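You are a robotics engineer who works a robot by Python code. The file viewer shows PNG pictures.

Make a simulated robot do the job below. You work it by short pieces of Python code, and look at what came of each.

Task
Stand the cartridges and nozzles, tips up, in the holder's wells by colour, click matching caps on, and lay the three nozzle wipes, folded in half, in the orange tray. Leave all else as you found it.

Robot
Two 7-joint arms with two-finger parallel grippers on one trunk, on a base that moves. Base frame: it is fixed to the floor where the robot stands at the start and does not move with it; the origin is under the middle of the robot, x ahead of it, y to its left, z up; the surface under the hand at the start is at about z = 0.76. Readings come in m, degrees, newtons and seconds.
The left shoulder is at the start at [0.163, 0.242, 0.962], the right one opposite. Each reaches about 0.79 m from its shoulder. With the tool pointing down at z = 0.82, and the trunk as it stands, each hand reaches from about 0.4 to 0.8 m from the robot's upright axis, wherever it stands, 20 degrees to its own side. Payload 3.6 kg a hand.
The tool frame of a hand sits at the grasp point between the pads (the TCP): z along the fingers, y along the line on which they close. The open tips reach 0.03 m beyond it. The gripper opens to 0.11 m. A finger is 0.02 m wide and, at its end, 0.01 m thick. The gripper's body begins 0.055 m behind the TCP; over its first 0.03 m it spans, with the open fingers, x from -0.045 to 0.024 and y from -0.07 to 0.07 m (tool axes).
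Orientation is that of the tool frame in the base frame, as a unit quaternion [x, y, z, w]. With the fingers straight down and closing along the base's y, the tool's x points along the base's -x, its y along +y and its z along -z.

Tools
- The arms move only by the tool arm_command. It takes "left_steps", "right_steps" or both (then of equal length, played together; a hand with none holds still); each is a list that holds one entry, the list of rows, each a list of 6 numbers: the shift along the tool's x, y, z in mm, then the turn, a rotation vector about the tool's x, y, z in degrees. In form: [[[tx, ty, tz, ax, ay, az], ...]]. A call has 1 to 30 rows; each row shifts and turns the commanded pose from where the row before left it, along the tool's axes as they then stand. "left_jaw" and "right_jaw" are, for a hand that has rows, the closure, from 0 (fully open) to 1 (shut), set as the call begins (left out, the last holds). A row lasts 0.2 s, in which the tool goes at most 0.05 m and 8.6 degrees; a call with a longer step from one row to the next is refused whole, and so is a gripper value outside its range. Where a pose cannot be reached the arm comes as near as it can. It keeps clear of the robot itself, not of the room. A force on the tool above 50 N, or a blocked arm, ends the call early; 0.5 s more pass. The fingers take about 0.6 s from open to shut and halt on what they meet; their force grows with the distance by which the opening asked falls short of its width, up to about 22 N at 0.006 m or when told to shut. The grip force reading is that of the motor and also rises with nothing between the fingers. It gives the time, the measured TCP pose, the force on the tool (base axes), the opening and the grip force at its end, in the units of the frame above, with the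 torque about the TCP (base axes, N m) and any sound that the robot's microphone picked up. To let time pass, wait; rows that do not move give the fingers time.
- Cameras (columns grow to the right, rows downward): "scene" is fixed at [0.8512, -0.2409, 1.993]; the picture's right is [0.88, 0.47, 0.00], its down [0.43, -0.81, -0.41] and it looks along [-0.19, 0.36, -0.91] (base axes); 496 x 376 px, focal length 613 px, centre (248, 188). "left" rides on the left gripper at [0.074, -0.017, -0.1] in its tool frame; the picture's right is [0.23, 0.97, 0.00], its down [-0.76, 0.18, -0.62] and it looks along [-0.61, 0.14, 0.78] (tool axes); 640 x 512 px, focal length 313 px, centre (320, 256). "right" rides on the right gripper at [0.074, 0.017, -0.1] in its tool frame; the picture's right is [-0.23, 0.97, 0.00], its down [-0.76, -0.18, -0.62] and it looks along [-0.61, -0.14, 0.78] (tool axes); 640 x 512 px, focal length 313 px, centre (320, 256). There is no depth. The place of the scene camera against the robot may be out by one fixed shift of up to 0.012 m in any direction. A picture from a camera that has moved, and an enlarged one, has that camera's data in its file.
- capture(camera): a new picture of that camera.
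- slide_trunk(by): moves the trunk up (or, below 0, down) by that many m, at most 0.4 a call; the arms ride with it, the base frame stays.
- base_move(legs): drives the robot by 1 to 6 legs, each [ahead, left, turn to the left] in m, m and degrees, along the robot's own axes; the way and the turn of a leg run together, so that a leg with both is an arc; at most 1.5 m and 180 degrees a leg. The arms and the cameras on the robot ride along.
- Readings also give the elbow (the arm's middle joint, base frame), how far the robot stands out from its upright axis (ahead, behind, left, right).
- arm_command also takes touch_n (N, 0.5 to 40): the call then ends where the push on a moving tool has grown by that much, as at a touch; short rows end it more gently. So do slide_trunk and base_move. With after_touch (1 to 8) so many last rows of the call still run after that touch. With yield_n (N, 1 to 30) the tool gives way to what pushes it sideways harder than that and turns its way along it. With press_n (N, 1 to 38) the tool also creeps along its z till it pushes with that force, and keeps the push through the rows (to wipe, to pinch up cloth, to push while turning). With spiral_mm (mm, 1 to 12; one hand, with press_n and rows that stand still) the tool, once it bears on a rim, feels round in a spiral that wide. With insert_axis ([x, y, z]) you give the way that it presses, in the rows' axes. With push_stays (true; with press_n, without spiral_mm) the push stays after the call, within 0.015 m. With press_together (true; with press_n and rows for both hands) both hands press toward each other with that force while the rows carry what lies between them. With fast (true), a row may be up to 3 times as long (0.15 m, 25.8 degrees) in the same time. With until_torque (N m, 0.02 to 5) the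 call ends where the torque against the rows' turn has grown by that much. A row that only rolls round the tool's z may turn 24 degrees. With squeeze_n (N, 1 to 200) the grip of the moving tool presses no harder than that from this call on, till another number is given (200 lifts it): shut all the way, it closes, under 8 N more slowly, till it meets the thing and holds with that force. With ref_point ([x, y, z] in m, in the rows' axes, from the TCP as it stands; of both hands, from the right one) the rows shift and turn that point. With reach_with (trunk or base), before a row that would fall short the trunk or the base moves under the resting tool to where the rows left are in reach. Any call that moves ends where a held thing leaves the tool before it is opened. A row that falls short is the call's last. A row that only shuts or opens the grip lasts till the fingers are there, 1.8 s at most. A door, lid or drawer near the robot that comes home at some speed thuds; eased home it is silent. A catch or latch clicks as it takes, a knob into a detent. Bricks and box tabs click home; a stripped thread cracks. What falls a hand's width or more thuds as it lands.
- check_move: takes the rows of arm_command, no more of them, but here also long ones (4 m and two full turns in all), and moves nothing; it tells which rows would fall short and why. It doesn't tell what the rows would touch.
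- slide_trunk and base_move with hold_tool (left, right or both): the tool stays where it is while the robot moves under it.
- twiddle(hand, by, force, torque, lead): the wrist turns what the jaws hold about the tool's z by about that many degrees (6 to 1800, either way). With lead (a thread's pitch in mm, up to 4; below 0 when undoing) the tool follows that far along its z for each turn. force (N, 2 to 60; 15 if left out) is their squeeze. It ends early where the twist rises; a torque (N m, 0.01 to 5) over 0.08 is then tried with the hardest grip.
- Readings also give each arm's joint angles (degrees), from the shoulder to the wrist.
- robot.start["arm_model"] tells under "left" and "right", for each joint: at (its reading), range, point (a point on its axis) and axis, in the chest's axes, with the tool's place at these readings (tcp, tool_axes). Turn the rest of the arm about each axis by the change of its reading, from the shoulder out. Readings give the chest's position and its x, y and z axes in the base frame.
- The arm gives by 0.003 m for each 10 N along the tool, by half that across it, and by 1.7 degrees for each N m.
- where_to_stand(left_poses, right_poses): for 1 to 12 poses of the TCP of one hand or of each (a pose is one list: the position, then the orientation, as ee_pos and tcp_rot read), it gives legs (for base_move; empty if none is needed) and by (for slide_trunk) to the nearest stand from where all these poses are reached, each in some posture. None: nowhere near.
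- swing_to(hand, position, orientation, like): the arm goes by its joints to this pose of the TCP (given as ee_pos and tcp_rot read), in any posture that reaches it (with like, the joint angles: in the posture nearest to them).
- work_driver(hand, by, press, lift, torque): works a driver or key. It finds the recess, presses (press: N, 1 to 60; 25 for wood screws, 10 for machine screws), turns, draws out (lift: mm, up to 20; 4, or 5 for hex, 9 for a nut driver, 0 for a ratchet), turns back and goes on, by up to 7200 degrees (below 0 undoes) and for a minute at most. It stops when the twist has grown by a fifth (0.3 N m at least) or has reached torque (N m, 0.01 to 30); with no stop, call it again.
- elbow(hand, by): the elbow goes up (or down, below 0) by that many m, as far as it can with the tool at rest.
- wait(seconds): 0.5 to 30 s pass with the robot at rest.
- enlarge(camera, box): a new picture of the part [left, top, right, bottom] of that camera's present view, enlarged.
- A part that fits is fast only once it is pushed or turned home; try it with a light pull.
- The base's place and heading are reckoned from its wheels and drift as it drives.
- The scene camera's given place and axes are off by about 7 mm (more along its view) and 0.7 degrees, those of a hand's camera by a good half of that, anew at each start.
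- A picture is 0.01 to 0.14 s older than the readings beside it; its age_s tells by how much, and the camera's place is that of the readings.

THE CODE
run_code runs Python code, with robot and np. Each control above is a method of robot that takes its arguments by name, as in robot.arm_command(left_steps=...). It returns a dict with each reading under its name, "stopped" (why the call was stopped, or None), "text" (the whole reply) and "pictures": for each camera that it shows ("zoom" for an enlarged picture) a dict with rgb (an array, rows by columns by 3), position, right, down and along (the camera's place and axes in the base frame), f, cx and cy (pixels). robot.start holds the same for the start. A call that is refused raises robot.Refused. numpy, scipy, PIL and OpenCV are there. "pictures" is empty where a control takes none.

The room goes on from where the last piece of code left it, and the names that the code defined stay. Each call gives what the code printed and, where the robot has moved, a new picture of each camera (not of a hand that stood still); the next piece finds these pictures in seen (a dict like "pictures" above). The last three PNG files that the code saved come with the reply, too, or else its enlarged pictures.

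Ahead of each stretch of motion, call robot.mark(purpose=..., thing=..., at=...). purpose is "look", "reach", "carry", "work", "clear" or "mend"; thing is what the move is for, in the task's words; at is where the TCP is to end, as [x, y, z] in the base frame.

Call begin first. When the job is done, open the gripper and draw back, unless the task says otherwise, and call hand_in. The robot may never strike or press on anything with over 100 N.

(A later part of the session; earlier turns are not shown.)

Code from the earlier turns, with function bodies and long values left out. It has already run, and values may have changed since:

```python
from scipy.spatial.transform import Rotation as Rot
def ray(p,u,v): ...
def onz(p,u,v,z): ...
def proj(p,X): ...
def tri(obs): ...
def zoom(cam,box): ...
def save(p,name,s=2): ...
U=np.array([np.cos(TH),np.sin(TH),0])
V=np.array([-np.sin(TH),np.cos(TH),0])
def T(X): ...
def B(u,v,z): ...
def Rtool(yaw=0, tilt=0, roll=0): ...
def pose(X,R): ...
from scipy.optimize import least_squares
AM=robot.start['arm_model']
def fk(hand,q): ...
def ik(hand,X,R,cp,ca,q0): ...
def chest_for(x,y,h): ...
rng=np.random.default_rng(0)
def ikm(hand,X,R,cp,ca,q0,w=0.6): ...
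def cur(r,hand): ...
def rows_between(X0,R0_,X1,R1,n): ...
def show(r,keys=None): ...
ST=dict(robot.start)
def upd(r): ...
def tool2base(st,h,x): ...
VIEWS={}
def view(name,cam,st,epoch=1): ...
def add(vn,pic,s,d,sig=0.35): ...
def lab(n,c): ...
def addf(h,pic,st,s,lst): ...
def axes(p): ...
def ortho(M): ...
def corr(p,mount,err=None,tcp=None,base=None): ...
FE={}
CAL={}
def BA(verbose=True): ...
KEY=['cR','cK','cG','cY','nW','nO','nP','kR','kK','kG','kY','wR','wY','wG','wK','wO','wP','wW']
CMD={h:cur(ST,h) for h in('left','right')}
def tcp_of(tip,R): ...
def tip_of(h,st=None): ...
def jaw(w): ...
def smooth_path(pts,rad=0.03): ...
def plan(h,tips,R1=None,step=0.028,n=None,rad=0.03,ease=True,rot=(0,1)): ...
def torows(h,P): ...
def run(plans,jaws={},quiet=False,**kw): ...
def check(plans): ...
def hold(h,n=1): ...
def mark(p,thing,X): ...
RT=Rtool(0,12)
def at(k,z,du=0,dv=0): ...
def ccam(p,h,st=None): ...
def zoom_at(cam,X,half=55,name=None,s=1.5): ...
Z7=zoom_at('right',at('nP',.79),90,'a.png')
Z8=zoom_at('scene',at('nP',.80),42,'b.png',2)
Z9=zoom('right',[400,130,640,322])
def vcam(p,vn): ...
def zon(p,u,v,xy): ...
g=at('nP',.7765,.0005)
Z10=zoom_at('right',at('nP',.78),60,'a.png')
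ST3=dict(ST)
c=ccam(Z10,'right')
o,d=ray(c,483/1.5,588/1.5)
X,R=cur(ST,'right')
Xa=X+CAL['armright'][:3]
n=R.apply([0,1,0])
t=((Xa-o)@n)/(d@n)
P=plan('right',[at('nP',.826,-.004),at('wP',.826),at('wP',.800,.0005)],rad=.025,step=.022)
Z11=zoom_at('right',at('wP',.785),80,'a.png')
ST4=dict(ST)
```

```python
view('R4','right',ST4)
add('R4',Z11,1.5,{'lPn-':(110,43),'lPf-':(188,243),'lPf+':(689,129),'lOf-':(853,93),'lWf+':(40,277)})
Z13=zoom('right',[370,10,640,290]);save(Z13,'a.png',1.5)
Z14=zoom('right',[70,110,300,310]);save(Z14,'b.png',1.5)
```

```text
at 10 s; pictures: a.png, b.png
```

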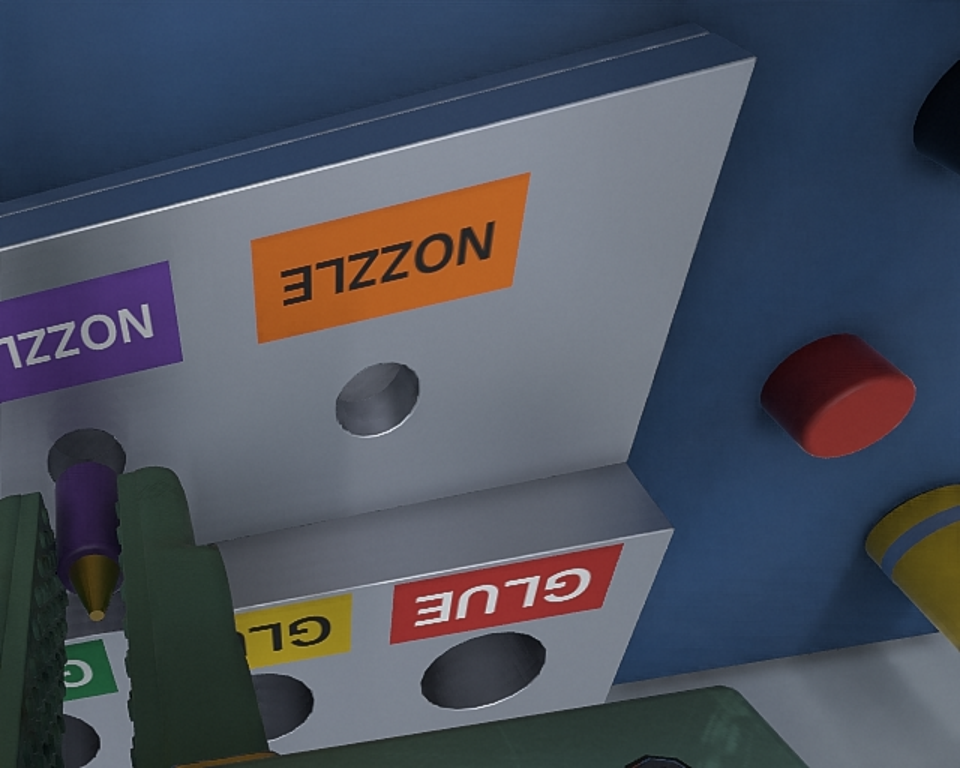

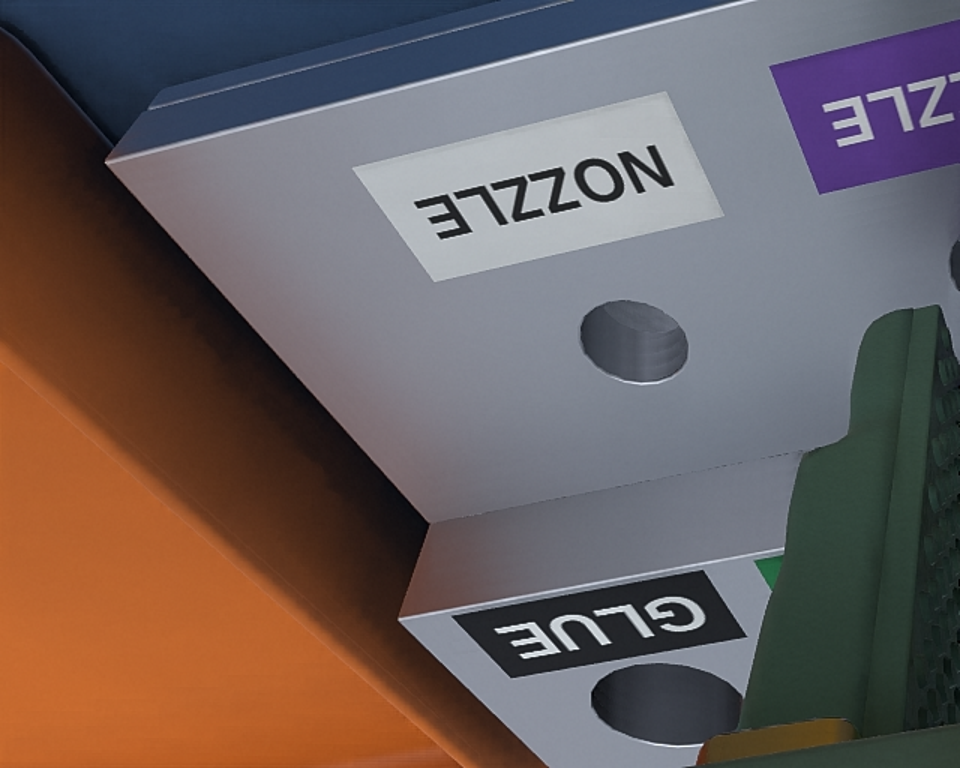

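```python
add('R4',Z13,1.5,{'low+':(756,58),'hn+':(674,529),'lPn+':(169,260),**lab('lO',[(531,172),(512,287),(258,344),(251,240)]),**lab('lR',[(623,543),(602,608),(389,645),(395,586)]),'lYn+':(353,595),'lYf+':(351,653),'lGn+':(103,639),'lGf+':(118,693)})
add('R4',Z13,1.5,{'wO':(377.5,399.5),'wR':(483.5,670)},.8)
add('R4',Z14,1.5,{'low-':(105,161),'hn-':(398,618),**lab('lW',[(666,91),(725,215),(435,282),(352,167)]),**lab('lK',[(703,570),(747,636),(511,678),(452,617)])})
add('R4',Z14,1.5,{'wW':(634.5,342)},.8)
view('R3','right',ST3);add('R3',Z10,1.5,dict(nP=(483,588)),1.2)
R3full=None
BA()
for k in KEY: print(k,T(FE[k]))
def verr(vn): return CAL['arm'+VIEWS[vn]['cam']][:3]+CAL['v'+vn][:3]
c=vcam(Z11,'R4')
ztip=FE['nP'][2]+(tip_of('right',ST4)+verr('R4'))[2]-(tip_of('right',ST3)+verr('R3'))[2]
print('tip true',T(tip_of('right')+verr('R4')),'nozzle tip',T(onz(c,500/1.5,686/1.5,ztip)),'foot near edge',T(onz(c,484/1.5,351/1.5,ztip-.0335)),'well near edge',T(onz(c,478/1.5,277/1.5,FE['wP'][2])),
 'well l/r',T(onz(c,391/1.5,355/1.5,FE['wP'][2])),T(onz(c,565/1.5,340/1.5,FE['wP'][2])))
```

```text
cost 43.29553717252836 G [0.7628 0.7804 0.8009 0.8578 0.7956 0.7762]
scene [  3.7 -12.5  12. ] [-0.32 -0.47  0.21]
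left [ 1.3 -0.9  3.5] [-0.13 -0.31 -0.11]
right [-1.9  2.9 -4.1] [-0.    0.14 -0.24]
armleft [ 0.5 -0.4  0.3] [-0.06 -0.05 -0.04]
armright [-0.4 -0.  -0.3] [-0.01 -0.01  0.07]
vL1 [ 0.3 -0.2  0. ] [ 0.   -0.02  0.  ]
vR2 [-0.4 -0.2 -0.3] [-0.02 -0.03 -0.03]
vR4 [ 0.2 -0.1 -0.2] [-0.17 -0.02  0.04]
vR3 [-0.7  0.3 -0.6] [0. 0. 0.]
[]
cR [0.6608 0.2103 0.8578]
cK [0.6625 0.095  0.8578]
cG [0.8079 0.215  0.8578]
cY [0.8087 0.1441 0.8578]
nW [0.7001 0.2395 0.7956]
nO [0.7008 0.1532 0.7956]
nP [ 0.6523 -0.1784  0.7956]
kR [0.7574 0.0999 0.7762]
kK [0.7065 0.1057 0.7762]
kG [0.7365 0.195  0.7762]
kY [0.75   0.2461 0.7762]
wR [0.7893 0.0245 0.8009]
wY [ 0.7896 -0.0256  0.8009]
wG [ 0.7896 -0.0756  0.8009]
wK [ 0.7897 -0.1258  0.8009]
wO [0.7273 0.0044 0.7804]
wP [ 0.7274 -0.0507  0.7804]
wW [ 0.7272 -0.1058  0.7804]
tip true [ 0.7276 -0.0506  0.8002] nozzle tip [ 0.7287 -0.0511  0.8198] foot near edge [ 0.723  -0.0494  0.7863] well near edge [ 0.7198 -0.0489  0.7804] well l/r [ 0.7257 -0.0581  0.7804] [ 0.728  -0.0429  0.7804]
at 10 s; pictures: none, as the robot has not moved
```

```python
t0=CMD['right'][0]+RT.apply([0,0,.03]);t1=t0-.0016*U+.0003*V
a=t1.copy();a[2]=.797;b=t1.copy();b[2]=.7835
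P=[(tcp_of(a,RT),RT)]+[(tcp_of(a+(b-a)*k/4,RT),RT) for k in range(1,5)]
r=run({'right':P},touch_n=3)
Z15=zoom_at('right',at('wP',.785),60,'a.png')
```

```text
right t 11.8 tip [ 0.7271 -0.0504  0.7844] err [ 0.5 -0.2  0.9] [ 0.1 -0.2 -0.1] w 0.012 g 11.8 F [ 0.1 -0.   0.5] q [126, -3, -100, 73, -117, 97, -133]
   stopped: None ["right joints allow a turn about the tool's z of: [320.0, -40.0]"]
at 12 s; pictures: scene, right, a.png
```

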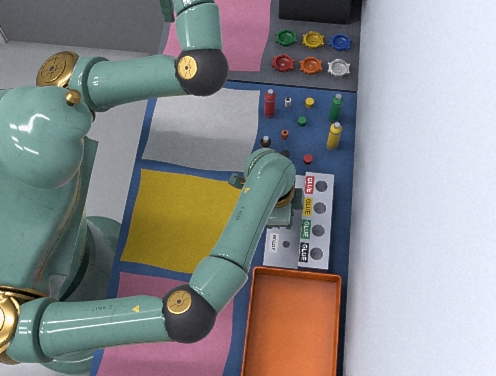

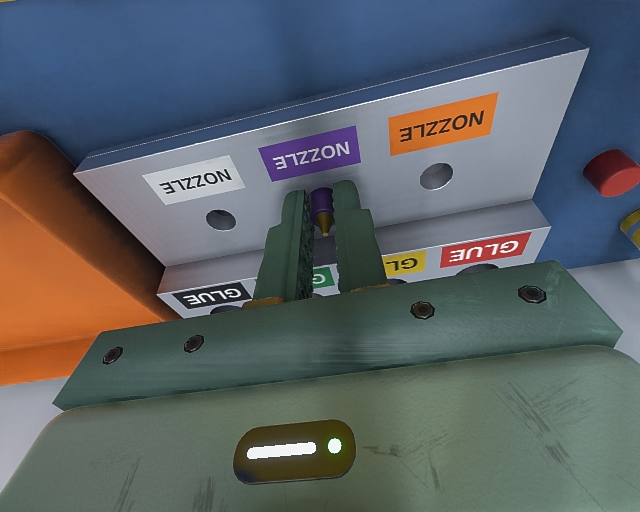

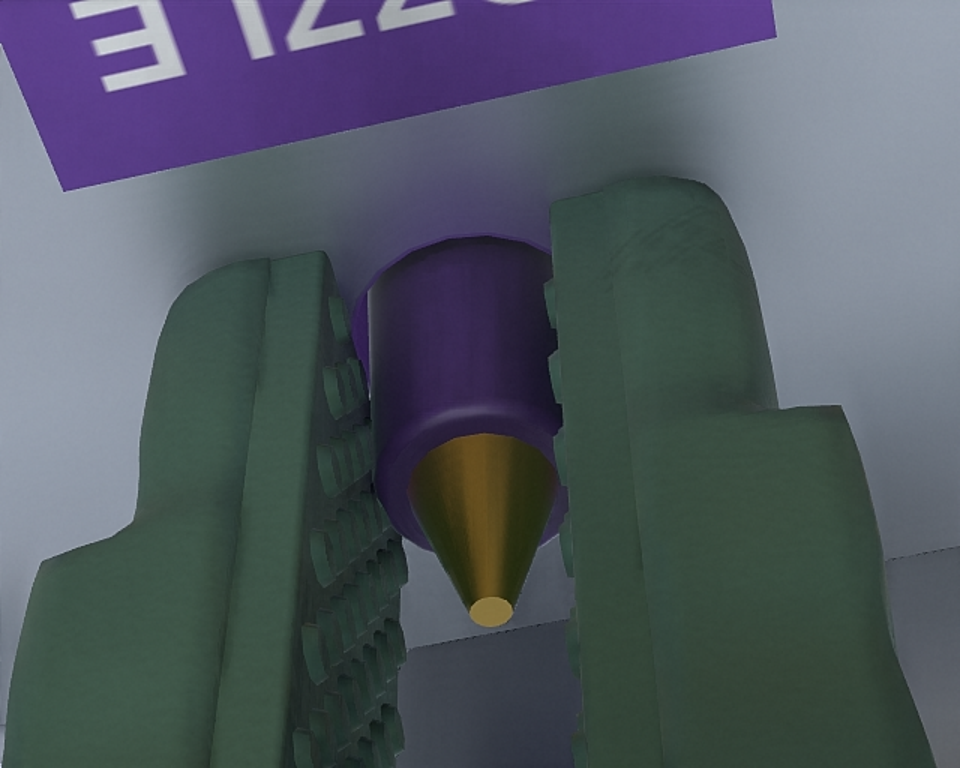

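```python
rest=B(.54,-.33,.90)
mark('clear','purple nozzle',tcp_of(rest,RT))
r=run({'right':hold('right')},{'right':jaw(.026)})
P=plan('right',[at('wP',.86,-.012),rest],rad=.045,step=.034)
check({'right':P})
r=run({'right':P})
Z16=zoom_at('scene',at('wP',.79),42,'a.png',2)
```

```text
right t 12.6 tip [ 0.7263 -0.0506  0.7844] err [-0.2 -0.4  0.9] [-0. -0. -0.] w 0.026 g 0.1 F [ 0.2 -0.1  0.7] q [126, -3, -100, 73, -117, 97, -133]
   stopped: None ["right joints allow a turn about the tool's z of: [320.0, -40.0]"]
every row is in reach
right t 15.7 tip [ 0.5395 -0.3308  0.9005] err [-0.4 -0.9  0.5] [0.2 0.  0.1] w 0.026 g 0.1 F [0.1 0.2 0.6] q [148, 57, -89, 138, -105, 115, -135]
   stopped: None ["right joints allow a turn about the tool's z of: [330.0, -40.0]"]
at 16 s; pictures: scene, right, a.png
```

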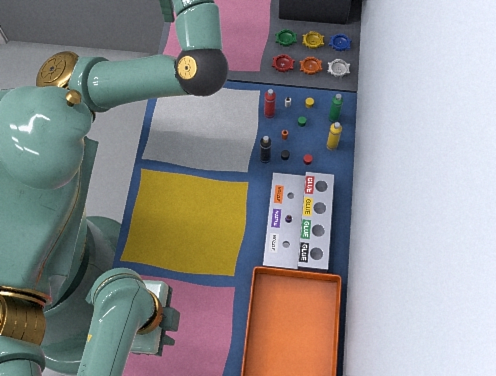

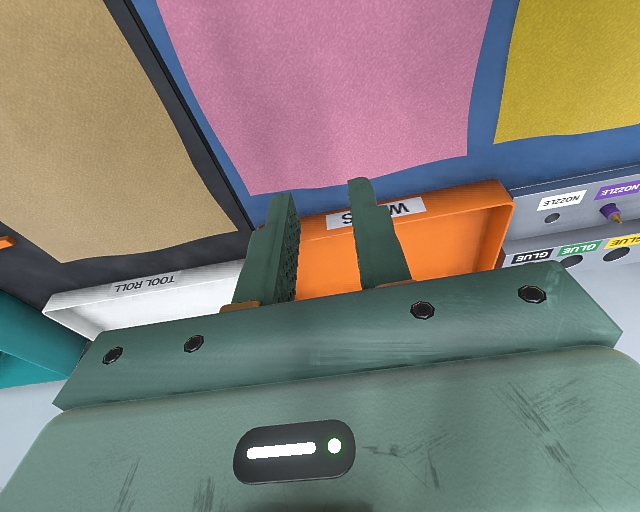

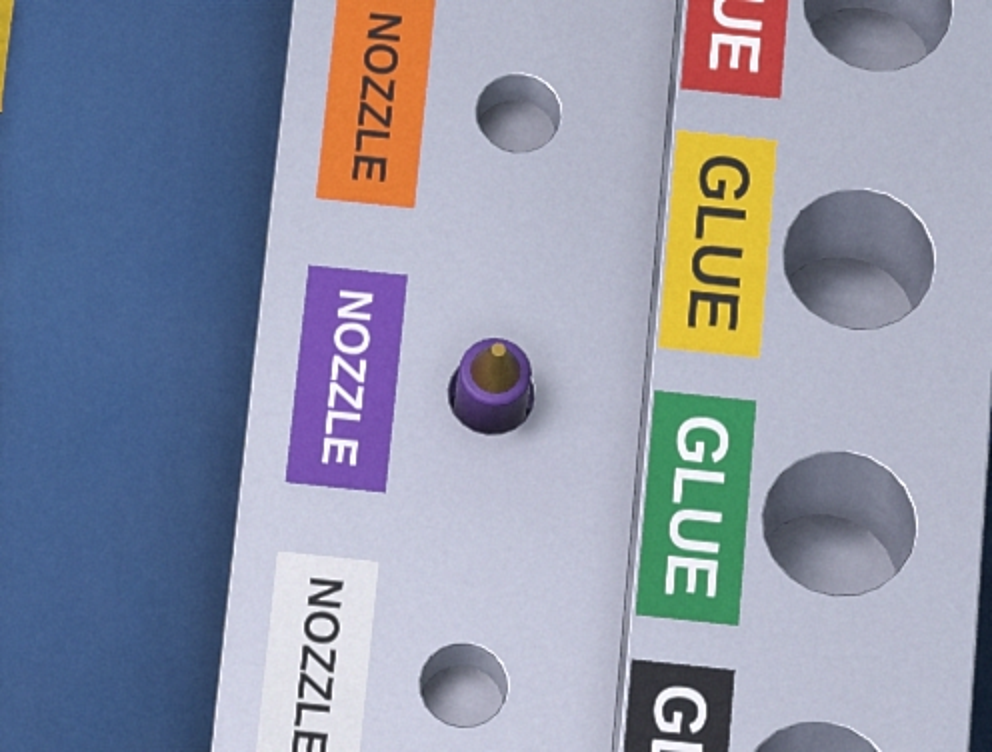

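```python
cp=np.array(ST['chest position']);ca=np.array(ST['chest axes']).T;print(cp,T(cp),ST['trunk travel left (down, up)'])
q0=np.array(ST['left_joint angles'])
rg=np.array(AM['left']['range'])
X=tcp_of(at('cK',.905,-.008),RT)
sols=[]
for s5 in(-120,-60,60,120):
  for s6 in(-100,100):
    for s7 in (-120,0,120):
        q,e=ikm('left',X,RT,cp,ca,np.array([135,30,-95,110,s5,s6,s7.__float__()]))
        if e<1 and not any(np.abs(q-s).max()<12 for s in sols): sols.append(q)
for q in sols:
    print(np.round(q),'elbow',T(cp+ca@fk('left',q)[2][3]))
    for t in (.2,.35,.5,.65,.8):
        p,Rm,pts=fk('left',q0+(q-q0)*t);print('    ',t,np.round(T(cp+ca@p),2),np.round(T(ca@Rm[:,2]),1),'el',np.round(T(cp+ca@pts[3]),2))
```

```text
[ 0.2831 -0.0263  0.9694] [ 0.2541 -0.1276  0.9694] [-0.083, 0.68]
[ 144.   50.  -97.  114. -113.  112. -154.] elbow [0.4593 0.3379 1.0709]
     0.2 [0.29 0.28 1.11] [-0.3  0.1 -0.9] el [0.54 0.14 1.12]
     0.35 [0.24 0.16 1.15] [-0.4 -0.1 -0.9] el [0.53 0.18 1.12]
     0.5 [0.28 0.04 1.16] [-0.4 -0.3 -0.9] el [0.52 0.21 1.12]
     0.65 [ 0.39 -0.03  1.13] [-0.2 -0.4 -0.9] el [0.51 0.25 1.11]
     0.8 [ 0.52 -0.03  1.06] [ 0.1 -0.3 -0.9] el [0.49 0.29 1.1 ]
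[ 141.   50.  -93.  114.  141. -115.  101.] elbow [0.4629 0.3385 1.0631]
     0.2 [0.27 0.39 1.18] [-0.5  0.7 -0.6] el [0.54 0.14 1.11]
     0.35 [0.17 0.28 1.35] [-0.8  0.5  0.1] el [0.53 0.18 1.12]
     0.5 [0.22 0.06 1.44] [-0.7 -0.3  0.6] el [0.52 0.21 1.12]
     0.65 [ 0.41 -0.12  1.38] [-0.1 -0.9  0.4] el [0.51 0.25 1.11]
     0.8 [ 0.6  -0.12  1.18] [ 0.5 -0.8 -0.3] el [0.49 0.29 1.09]
at 16 s; pictures: none, as the robot has not moved
```

```python
def longcheck(h,way):
    P=[(tcp_of(t,R),R) for t,R in way]
    print(robot.check_move(**{h+'_steps':[torows(h,P)]})['text'].split('\nat ')[0])
longcheck('left',[(at('cR',.90),RT),(at('cR',.822),RT),(at('cR',.89),RT),(at('wR',.89),RT),(at('wR',.83),RT)])
longcheck('left',[(at('cK',.90),RT),(at('cK',.822),RT),(at('cK',.89),RT),(at('wK',.89),RT),(at('wK',.83),RT)])
longcheck('left',[(at('cG',.92),RT),(at('cG',.822),RT),(at('cG',.89),RT),(at('wG',.89),RT),(at('wG',.83),RT)])
# a tool path with the elbow rolling underneath, by own model
def track(h,q,path,q1,w=0.02):
    out=[];qs=np.array(q,float)
    for i,(X,R) in enumerate(path):
        s=(i+1)/len(path);ref=qs+(q1-qs)*s
        Xc=ca.T@(X-cp);Rc=ca.T@R.as_matrix();rg=np.array(AM[h]['range'])
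        def f(x):
            p,Rr,_=fk(h,x);return np.r_[(p-Xc)*1000,Rot.from_matrix(Rr@Rc.T).as_rotvec()*300,(x[2]-ref[2])*w*5,(x-q)*.005]
        so=least_squares(f,np.clip(q,rg[:,0]+1.1,rg[:,1]-1.1),bounds=(rg[:,0]+1,rg[:,1]-1));q=so.x
        out.append(q);print(np.round(q),round(np.linalg.norm(so.fun[:6]),1),np.round(T(cp+ca@fk(h,q)[2][3]),2))
    return out
o=track('left',q0,plan('left',[at('cK',.98,-.06,.08),at('cK',.905,-.008)],RT,n=10),sols[0])
```

```text
left hand would fall short: row 1, 2, 3, 4, 5 (row 1: joint 2, 6 at its end (1 is at the shoulder); short by 0.119 m and 6.0 degrees; another posture of the arm reaches the last pose; with reach_with the robot looks for a place from which the rows are in reach)
left hand would fall short: row 1, 2, 3, 4, 5 (row 1: joint 2, 6 at its end (1 is at the shoulder); short by 0.228 m and 8.0 degrees; another posture of the arm reaches the last pose; with reach_with the robot looks for a place from which the rows are in reach)
left hand would fall short: row 4, 5 (row 4: joint 2, 6 at its end (1 is at the shoulder); short by 0.224 m and 0.0 degrees; another posture of the arm reaches the last pose; with reach_with the robot looks for a place from which the rows are in reach)
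[128.  -8.  51. 116. -17. 163. -15.] 0.0 [0.57 0.1  1.06]
[128. -14.  52. 116. -16. 163.  -9.] 0.1 [0.56 0.07 1.06]
[129. -20.  55. 116. -15. 163.  -1.] 0.1 [0.56 0.03 1.06]
[130. -22.  58. 114. -11. 163.   4.] 27.9 [0.55 0.02 1.06]
[131. -22.  62. 108.  -6. 163.  12.] 62.6 [0.55 0.02 1.06]
[133. -22.  68.  99.  -1. 163.  23.] 92.6 [0.55 0.03 1.07]
[132. -22.  71.  93.   5. 163.  31.] 118.0 [0.55 0.03 1.07]
[129. -22.  72.  87.  11. 163.  39.] 137.8 [0.56 0.03 1.05]
[125. -22.  71.  81.  18. 163.  47.] 151.1 [0.56 0.03 1.03]
[120. -22.  66.  77.  25. 163.  53.] 157.9 [0.57 0.03 1.01]
at 16 s; pictures: scene
```

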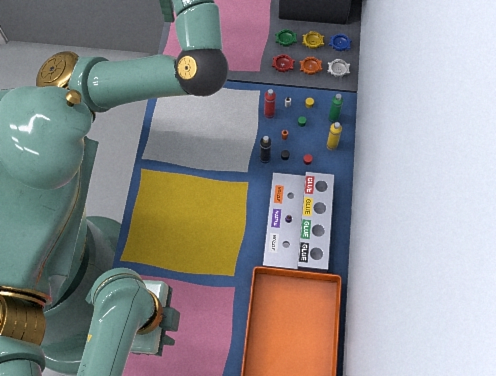

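```python
for q_ in sols:
    q=q_.copy()
    for k,z in [('cK',.90),('cK',.822),('wK',.90),('wK',.83),('cG',.9),('cG',.822),('wR',.9),('cR',.822),('nW',.777),('wW',.785),('kY',.766)]:
        q,e=ikm('left',tcp_of(at(k,z),RT),RT,cp,ca,q);print(k,z,np.round(q),round(e,1),np.round(T(cp+ca@fk('left',q)[2][3]),2))
    print()
```

```text
cK 0.9 [ 144.   50.  -98.  113. -113.  111. -154.] 0.0 [0.46 0.34 1.07]
cK 0.822 [ 140.   51. -108.  119. -114.   96. -144.] 0.0 [0.47 0.34 1.05]
wK 0.9 [ 141.   -0. -108.   58.  -99.  101. -158.] 0.0 [0.55 0.09 1.1 ]
wK 0.83 [ 134.    2. -109.   64. -101.   92. -149.] 0.0 [0.56 0.1  1.06]
cG 0.9 [ 157.   40. -134.   82.  -90.   82. -171.] 39.1 [0.47 0.3  1.12]
cG 0.822 [ 148.   41. -134.   81.  -90.   76. -171.] 17.8 [0.48 0.31 1.09]
wR 0.9 [ 144.   24. -111.   77. -100.   97. -162.] 0.0 [0.53 0.22 1.1 ]
cR 0.822 [ 145.   68. -113.  116. -116.   99. -165.] 0.0 [0.39 0.39 1.03]
nW 0.777 [ 142.   65. -120.  106. -113.   88. -167.] 0.0 [0.41 0.39 1.02]
wW 0.785 [ 131.   12. -106.   89. -111.   90. -132.] 0.0 [0.57 0.16 1.05]
kY 0.766 [ 140.   57. -124.   93. -105.   80. -171.] 0.0 [0.44 0.36 1.03]

cK 0.9 [ 141.   50.  -94.  113.  139. -114.  100.] 0.0 [0.47 0.34 1.06]
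cK 0.822 [ 130.   52.  -95.  119.  125. -106.   99.] 0.0 [0.47 0.35 1.02]
wK 0.9 [ 132.    1.  -90.   58.  133. -114.   93.] 0.0 [0.57 0.1  1.06]
wK 0.83 [ 124.    4.  -91.   65.  123. -107.   94.] 0.0 [0.58 0.11 1.02]
cG 0.9 [ 128.   44.  -85.   70.  130. -119.   66.] 0.0 [0.5  0.31 1.03]
cG 0.822 [ 119.   47.  -85.   76.  121. -108.   63.] 0.0 [0.5  0.33 0.99]
wR 0.9 [ 132.   26.  -91.   77.  133. -114.   88.] 0.0 [0.55 0.23 1.05]
cR 0.822 [ 127.   70.  -92.  116.  126. -109.   81.] 0.0 [0.4  0.4  0.99]
nW 0.777 [ 120.   68.  -92.  106.  117. -100.   69.] 0.0 [0.41 0.39 0.98]
wW 0.785 [ 124.   14.  -97.   89.  119. -100.  106.] 0.0 [0.57 0.16 1.02]
kY 0.766 [118.  61. -93.  93. 115. -97.  62.] 0.0 [0.44 0.37 0.97]
at 16 s; pictures: none, as the robot has not moved
```

```python
X=tcp_of(B(.62,.11,.95),RT)
qB,e=ikm('left',X,RT,cp,ca,sols[1]);print(np.round(qB),e)
mark('reach','black cartridge',X)
try:
    r=upd(robot.swing_to(hand='left',position=[float(x) for x in X],orientation=[float(x) for x in RT.as_quat()],like=[float(x) for x in qB]))
    print(r['text']);CMD['left']=(X,RT)
except robot.Refused as ex: print('refused',ex)
```

```text
[ 146.   54.  -88.  116.  153. -126.  108.] 0.005709026796866809
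refused it found no way there; nothing moved
at 16 s; pictures: scene
```

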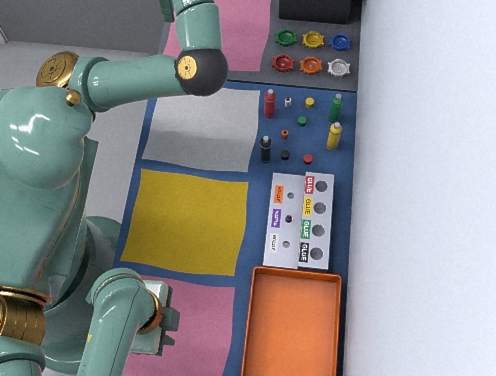

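```python
from scipy.optimize import minimize
q0=np.array(ST['left_joint angles']);rg=np.array(AM['left']['range'])
head=cp+ca@[0.02,0,.27]
def body(q):
    p,Rm,pts=fk('left',q);W=lambda x:cp+ca@x
    return W(p),[W(pts[3]),W((pts[3]+pts[5])/2),W(pts[5]),W(p-Rm[:,2]*.09),W(p+Rm[:,2]*.02),W(p+Rm@[.074,-.017,-.1])]
def segcost(qa,qb,det=False):
    A,_=body(qa);Bb,_=body(qb);c=0
    for t in np.linspace(0,1,9)[1:]:
        X,ps=body(qa+(qb-qa)*t);s=np.clip((X-A)@(Bb-A)/((Bb-A)@(Bb-A)),0,1);dev=np.linalg.norm(X-A-s*(Bb-A))
        c+=max(0,dev-.13)**2+max(0,min(A[2],Bb[2])-.02-X[2])**2
        dh=min(np.linalg.norm(p-head) for p in ps);ds=min(np.linalg.norm(p-(cp+ca@[.02,.2,0])) for p in ps[2:])
        c+=max(0,.28-dh)**2+max(0,.25-ds)**2
        for p in ps: c+=max(0,p@U-.72)**2+max(0,.95-p[2])**2
        if det: print(np.round(T(X),2),'dev',round(dev,2),'head',round(dh,2),'sh',round(ds,2),'el',np.round(T(ps[0]),2),'umax',round(max(p@U for p in ps),2),'zmin',round(min(p[2] for p in ps),2))
    return c
def cost(qm): return 3000*(segcost(q0,qm)+segcost(qm,qB))+(np.sum((qm-q0)**2)+np.sum((qB-qm)**2))/1e4
best=None
for init in ([115,25,-10,95,60,-10,50],[125,10,30,100,0,-40,50],[125,45,-50,100,70,40,60]):
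    s=minimize(cost,np.array(init,float),method='L-BFGS-B',bounds=[(a+10,b-10) for a,b in rg],options=dict(maxiter=30));print(np.round(s.x),s.fun)
    if best is None or s.fun<best.fun: best=s
qm=best.x;segcost(q0,qm,True);print();segcost(qm,qB,True)
```

```text
[111. 101.  -8.  57. 154. -71.  56.] 11.145553231364312
[160.   7.  38.  16. -61.  72.   8.] 24.19754134457296
[ 80. 137. -76. 134.  35. 154.  51.] 16.588806050982004
[0.37 0.44 1.06] dev 0.07 head 0.35 sh 0.37 el [0.55 0.16 1.09] umax 0.55 zmin 1.04
[0.3  0.52 1.13] dev 0.12 head 0.41 sh 0.44 el [0.54 0.23 1.07] umax 0.54 zmin 1.07
[0.24 0.57 1.25] dev 0.13 head 0.47 sh 0.49 el [0.51 0.29 1.05] umax 0.51 zmin 1.05
[0.24 0.58 1.36] dev 0.12 head 0.51 sh 0.51 el [0.47 0.35 1.03] umax 0.47 zmin 1.03
[0.28 0.58 1.43] dev 0.12 head 0.55 sh 0.53 el [0.41 0.39 1.01] umax 0.41 zmin 1.01
[0.34 0.57 1.44] dev 0.11 head 0.58 sh 0.56 el [0.35 0.41 1.  ] umax 0.35 zmin 1.0
[0.37 0.58 1.4 ] dev 0.07 head 0.6 sh 0.56 el [0.28 0.43 0.99] umax 0.38 zmin 0.99
[0.36 0.59 1.34] dev 0.0 head 0.61 sh 0.55 el [0.21 0.42 0.99] umax 0.37 zmin 0.99

[0.46 0.53 1.31] dev 0.07 head 0.61 sh 0.52 el [0.25 0.43 0.99] umax 0.48 zmin 0.99
[0.54 0.45 1.27] dev 0.11 head 0.56 sh 0.48 el [0.28 0.43 0.99] umax 0.56 zmin 0.99
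[0.6  0.37 1.23] dev 0.14 head 0.51 sh 0.45 el [0.31 0.42 0.99] umax 0.61 zmin 0.99
[0.63 0.29 1.18] dev 0.13 head 0.45 sh 0.41 el [0.35 0.41 1.  ] umax 0.65 zmin 1.0
[0.65 0.22 1.13] dev 0.11 head 0.4 sh 0.38 el [0.38 0.4  1.02] umax 0.66 zmin 1.02
[0.64 0.16 1.07] dev 0.08 head 0.35 sh 0.34 el [0.4  0.39 1.03] umax 0.65 zmin 1.03
[0.63 0.13 1.02] dev 0.04 head 0.31 sh 0.31 el [0.42 0.37 1.05] umax 0.64 zmin 1.01
[0.61 0.11 0.98] dev 0.0 head 0.3 sh 0.27 el [0.44 0.35 1.07] umax 0.62 zmin 0.96
at 16 s; pictures: none, as the robot has not moved
```

```python
p,Rm,_=fk('left',qm);Xm=cp+ca@p;Rmm=Rot.from_matrix(ortho(ca@Rm))
X=tcp_of(B(.62,.11,.95),RT)
mark('reach','black cartridge',X)
try:
    r=upd(robot.swing_to(hand='left',position=[float(x) for x in Xm],orientation=[float(x) for x in Rmm.as_quat()],like=[float(x) for x in qm]))
    print(r['time_s'],r['stopped'],r['left_joint angles'])
    if r['stopped'] is None and np.abs(np.array(r['left_joint angles'])-qm).max()<25:
        r=upd(robot.swing_to(hand='left',position=[float(x) for x in X],orientation=[float(x) for x in RT.as_quat()],like=[float(x) for x in qB]))
        print(r['text']);CMD['left']=(X,RT)
except robot.Refused as ex: print('refused',ex)
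```

```text
22.9 None [22.3, 143.9, -102.9, 57.0, 8.1, -133.1, 45.6]
at 23 s; pictures: scene, left
```

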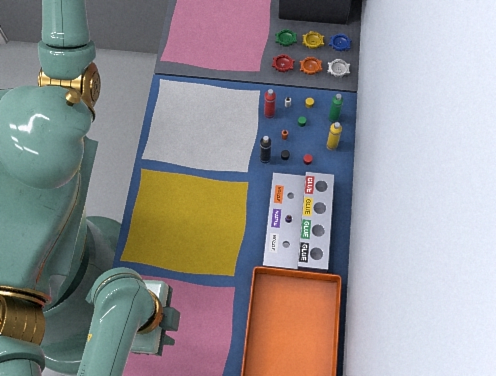

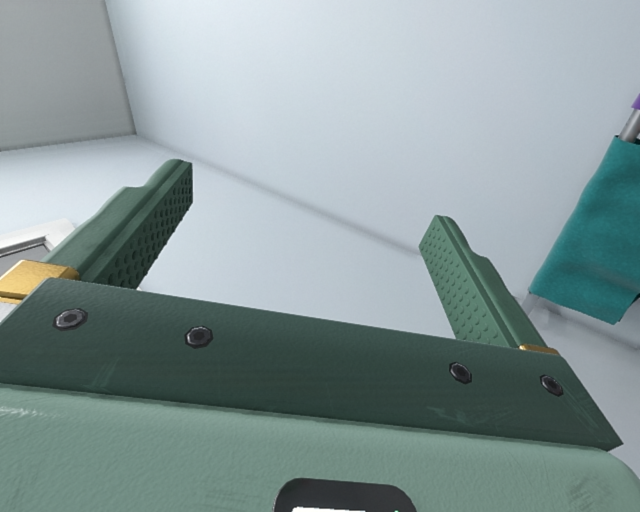

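```python
print(r['text'])
q1=np.array(ST['left_joint angles']);CMD['left']=cur(ST,'left')
print(T(ST['left_ee_pos']),T(ST['left_elbow']),T(CMD['left'][1].apply([0,0,1])))
cp=np.array(ST['chest position']);ca=np.array(ST['chest axes']).T
print('to B');segcost(q1,qB,True)
cands=[]
for i in range(40):
    q,e=ikm('left',X,RT,cp,ca,rng.uniform(rg[:,0],rg[:,1]))
    if e<1 and not any(np.abs(q-s).max()<25 for s in cands): cands.append(q)
for q in cands: print(np.round(q),np.round(T(cp+ca@fk('left',q)[2][3]),2),round(np.linalg.norm(q-q1)),round(3000*segcost(q1,q),1))
longcheck('left',[(B(.62,.11,.95),RT),(at('cK',.822),RT),(at('cK',.89),RT),(at('wK',.89),RT),(at('wK',.83),RT)])
```

```text
time_s: 22.9
left_ee_pos: [0.1204, 0.6792, 1.3352]
left_tcp_rot: [-0.308, 0.3, -0.464, 0.775]
left_contact_force: [-3.7, -4.7, 2.0]
left_torque: [-0.44, 0.53, 0.35]
left_width: 0.11
left_grip_force: 0.2
left_joint angles: [22.3, 143.9, -102.9, 57.0, 8.1, -133.1, 45.6]
left_elbow: [0.1301, 0.396, 1.1979]
right_ee_pos: [0.6169, -0.1139, 0.9295]
right_tcp_rot: [-0.184, 0.977, 0.02, 0.103]
right_contact_force: [0.1, 0.1, 0.1]
right_torque: [0.0, -0.02, -0.01]
right_width: 0.026
right_grip_force: 0.0
right_joint angles: [147.9, 56.7, -89.2, 138.0, -105.5, 114.9, -135.2]
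right_elbow: [0.6312, -0.4101, 1.0729]
trunk travel left (down, up): [-0.083, 0.68]
robot x, y, heading: [0.1495, -0.08, 22.0]
stands out: [0.46, 0.29, 0.8, 0.55]
chest position: [0.2826, -0.0263, 0.97]
chest axes: [[0.8494, 0.343, -0.4011], [-0.3745, 0.9272, -0.0001], [0.3718, 0.1503, 0.916]]
[0.3595 0.5887 1.3352] [0.2654 0.3214 1.1979] [ 0.7711 -0.0881  0.6306]
to B
[0.23 0.67 1.24] dev 0.18 head 0.52 sh 0.55 el [0.21 0.36 1.15] umax 0.24 zmin 1.06
[0.17 0.72 1.08] dev 0.34 head 0.57 sh 0.55 el [0.19 0.39 1.08] umax 0.23 zmin 0.92
[0.22 0.72 0.9 ] dev 0.47 head 0.6 sh 0.53 el [0.21 0.42 1.02] umax 0.34 zmin 0.83
[0.35 0.66 0.77] dev 0.51 head 0.62 sh 0.5 el [0.25 0.43 0.97] umax 0.47 zmin 0.76
[0.51 0.54 0.73] dev 0.46 head 0.61 sh 0.45 el [0.31 0.43 0.95] umax 0.58 zmin 0.72
[0.63 0.39 0.79] dev 0.33 head 0.56 sh 0.4 el [0.37 0.41 0.96] umax 0.64 zmin 0.77
[0.66 0.24 0.89] dev 0.16 head 0.44 sh 0.33 el [0.42 0.39 1.01] umax 0.67 zmin 0.87
[0.61 0.11 0.98] dev 0.0 head 0.3 sh 0.27 el [0.44 0.35 1.07] umax 0.62 zmin 0.96
[ 146.   54.  -88.  116. -115.  125. -160.] [0.44 0.35 1.07] 389 2805.2
[ -20.  127.   74.  116.  150. -112.   97.] [0.42 0.35 1.11] 246 144.4
[ 145.   54.  -88.  116.  153. -126.  108.] [0.44 0.35 1.07] 228 2704.8
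[ -12.  129.   64.  116.  -96.  105. -155.] [0.4  0.34 1.13] 375 468.6
left hand would fall short: row 1, 2, 3, 4, 5 (row 1: joint 2, 5 at its end (1 is at the shoulder); short by 0.264 m and 53.0 degrees; another posture of the arm reaches the last pose; with reach_with the robot looks for a place from which the rows are in reach)
at 23 s; pictures: scene
```

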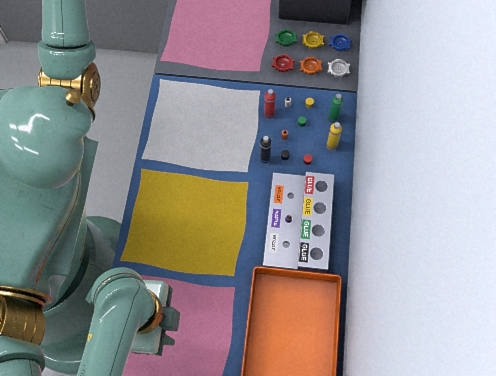

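```python
c=robot.capture(camera='left');print([k for k in c if k!='pictures'],c.get('left_contact_force'))
def qpath(qa,qc,qb,n): 
    return [(1-t)**2*qa+2*t*(1-t)*qc+t*t*qb for t in np.linspace(0,1,n+1)[1:]]
def pcost(qc,qa,qb,det=False):
    c=0;L=0;Xp,_=body(qa);Rp=fk('left',qa)[1];qp=qa
    for q in qpath(qa,qc,qb,12):
        Xx,ps=body(q);Rm=fk('left',q)[1]
        dh=min(np.linalg.norm(p-head) for p in ps)
        c+=max(0,.28-dh)**2+np.sum(np.maximum(0,10-np.minimum(q-rg[:,0],rg[:,1]-q))**2)*1e-5
        for p in ps: c+=max(0,p@U-.68)**2+max(0,.96-p[2])**2+max(0,p@V-.66)**2
        L+=np.sum((Xx-Xp)**2)*100+Rot.from_matrix(Rm@Rp.T).magnitude()**2*6+np.sum((q-qp)**2)/1500;Xp,Rp,qp=Xx,Rm,q
        if det: print(np.round(q),np.round(T(Xx),2),np.round(T(ca@Rm[:,2]),1),'el',np.round(T(ps[0]),2),'zmin',round(min(p[2] for p in ps),2))
    return 3000*c+L
res=[]
for init in ([111,101,-8,57,154,-71,56],[80,130,-20,60,100,-120,70],[150,120,-100,60,150,-120,70]):
    s=minimize(pcost,np.array(init,float),args=(q1,qB),method='L-BFGS-B',options=dict(maxiter=30));res.append(s);print(np.round(s.x),s.fun)
qc=min(res,key=lambda s:s.fun).x;pcost(qc,q1,qB,True)
def q2pose(q):
    p,Rm,_=fk('left',q);return cp+ca@p,Rot.from_matrix(ortho(ca@Rm))
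Pq=[q2pose(q) for q in qpath(q1,qc,qB,20)]
tail=[(tcp_of(t,RT),RT) for t in (at('cK',.822),at('cK',.89),at('wK',.89),at('wK',.83),at('wK',.89),at('cG',.89),at('cG',.822))]
check({'left':Pq+tail})
```

```text
['stopped', 'text', 'taken'] None
[  64.  118.    4.  166.   57. -179.   20.] 22.004752630979496
[  64.  118.    4.  166.   57. -179.   20.] 22.004752448054283
[  64.  118.    5.  166.   57. -179.   20.] 22.004780013932805
[  30.  139.  -86.   74.   17. -140.   42.] [0.35 0.61 1.26] [ 0.5 -0.   0.9] el [0.25 0.34 1.18] zmin 1.09
[  37.  134.  -73.   89.   26. -146.   40.] [0.38 0.61 1.19] [0.1 0.2 1. ] el [0.23 0.36 1.16] zmin 1.01
[  46.  128.  -62.  102.   35. -150.   40.] [0.4  0.6  1.15] [-0.1  0.5  0.9] el [0.21 0.37 1.13] zmin 0.98
[  55.  122.  -54.  112.   46. -153.   41.] [0.43 0.57 1.11] [-0.2  0.7  0.7] el [0.21 0.39 1.1 ] zmin 0.98
[  64.  115.  -48.  120.   57. -154.   44.] [0.45 0.55 1.09] [-0.2  0.9  0.4] el [0.21 0.4  1.06] zmin 1.0
[  74.  108.  -45.  126.   69. -154.   48.] [0.49 0.52 1.06] [-0.1  1.   0.2] el [0.22 0.42 1.03] zmin 1.02
[  84.  100.  -46.  130.   81. -153.   54.] [0.53 0.48 1.03] [ 0.1  1.  -0.1] el [0.24 0.42 1.  ] zmin 1.0
[  96.   92.  -49.  132.   94. -150.   62.] [0.57 0.43 1.  ] [ 0.4  0.9 -0.3] el [0.28 0.43 0.98] zmin 0.98
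[ 107.   83.  -54.  131.  108. -146.   71.] [0.61 0.36 0.98] [ 0.5  0.6 -0.6] el [0.33 0.42 0.97] zmin 0.97
[ 119.   74.  -63.  129.  122. -141.   82.] [0.64 0.27 0.97] [ 0.6  0.4 -0.7] el [0.37 0.41 0.99] zmin 0.96
[ 132.   64.  -74.  123.  137. -134.   94.] [0.63 0.18 0.97] [ 0.4  0.1 -0.9] el [0.42 0.38 1.02] zmin 0.96
[ 146.   54.  -88.  116.  153. -126.  108.] [0.61 0.11 0.98] [ 0.2 -0.  -1. ] el [0.44 0.35 1.07] zmin 0.96
every row is in reach
at 23 s; pictures: scene
```

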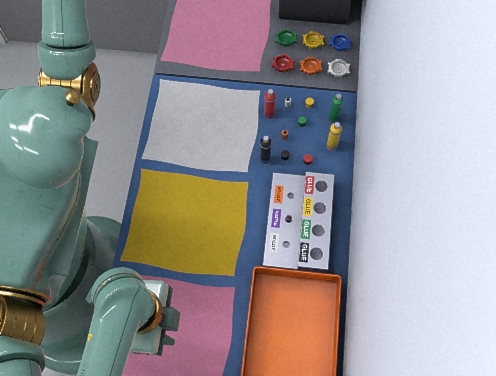

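```python
qs=[q1]+qpath(q1,qc,qB,200);Ps=[q2pose(q) for q in qs]
# blend model error at both ends
Xs,Rs=CMD['left'];e0=Xs-Ps[0][0];r0=(Rs*Ps[0][1].inv()).as_rotvec()
Ps=[(Xx+e0*(1-i/200),Rot.from_rotvec(r0*(1-i/200))*Rr) for i,(Xx,Rr) in enumerate(Ps)]
d=[max(np.linalg.norm(Ps[i+1][0]-Ps[i][0])/.04,np.degrees((Ps[i][1].inv()*Ps[i+1][1]).magnitude())/7.4) for i in range(200)]
s=np.r_[0,np.cumsum(d)];n=int(np.ceil(s[-1]));print(n)
ids=[int(np.argmin(abs(s-s[-1]*k/n))) for k in range(1,n+1)]
PP=[Ps[i] for i in ids]
rows=np.array(torows('left',PP));print(np.linalg.norm(rows[:,:3],axis=1).max(),np.linalg.norm(rows[:,3:],axis=1).max())
h=n//2
check({'left':PP[:h]+PP[h+1::2]+tail[:4]}) if h+len(PP[h+1::2])+4<=30 else check({'left':PP[:h]})
mark('reach','black cartridge',tcp_of(at('cK',.822),RT))
r=run({'left':PP[:h]},{'left':jaw(.044)});print(T(r['left_elbow']),np.round(qs[ids[h-1]]))
```

```text
37
37.24801199572023 8.3518836761287
every row is in reach
left t 27.0 tip [0.4617 0.568  1.0846] err [-0.8  0.6  0.8] [0.  0.3 0.3] w 0.0442 g 0.1 F [-5.  -2.4  0.8] q [78, 110, -53, 123, 55, -153, 38]
   stopped: None ["left joints allow a turn about the tool's z of: [240.0, -180.0]"]
[0.2084 0.4145 1.0249] [  68.  113.  -47.  123.   61. -154.   45.]
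at 27 s; pictures: scene, left
```

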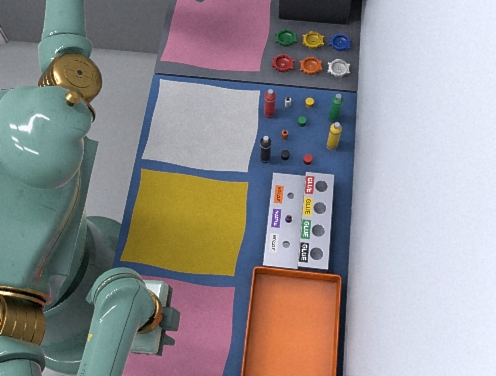

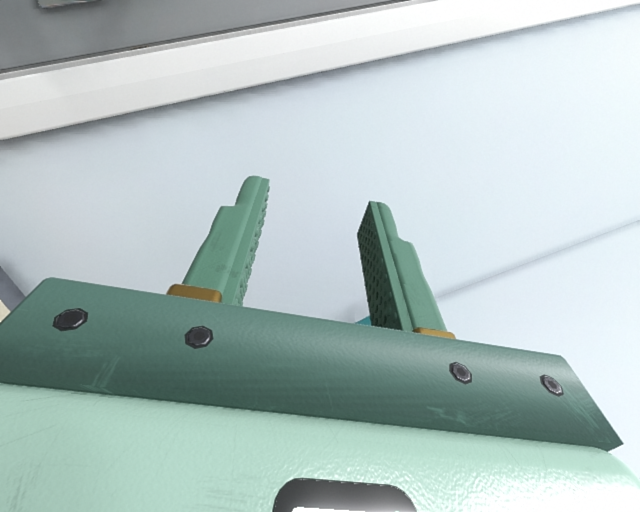

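```python
rest_=PP[h:]
sv=CMD['left'];CMD['left']=rest_[-1];end=plan('left',[at('cK',.90,-.008),at('cK',.868)],RT,n=4,ease=False);CMD['left']=sv
check({'left':rest_+end})
r=run({'left':rest_+end})
Z17=zoom_at('left',at('cK',.82),100,'a.png');ST5=dict(ST)
Z18=zoom('left',[0,120,300,360]);save(Z18,'b.png',1.5)
Z19=zoom('left',[340,120,640,360]);save(Z19,'c.png',1.5)
print(proj(ccam(Z17,'left'),FE['cK'])*1.5)
```

```text
every row is in reach
left t 32.1 tip [0.6637 0.0967 0.8675] err [ 1.3  1.6 -0.4] [0.3 0.1 0.2] w 0.0442 g 0.1 F [-0.5  0.2  0.2] q [121, 50, -75, 116, 137, -127, 110]
   stopped: None ["left joints allow a turn about the tool's z of: [310.0, -90.0]"]
[459.6464 593.217 ]
at 32 s; pictures: scene, left, a.png, b.png, c.png
```

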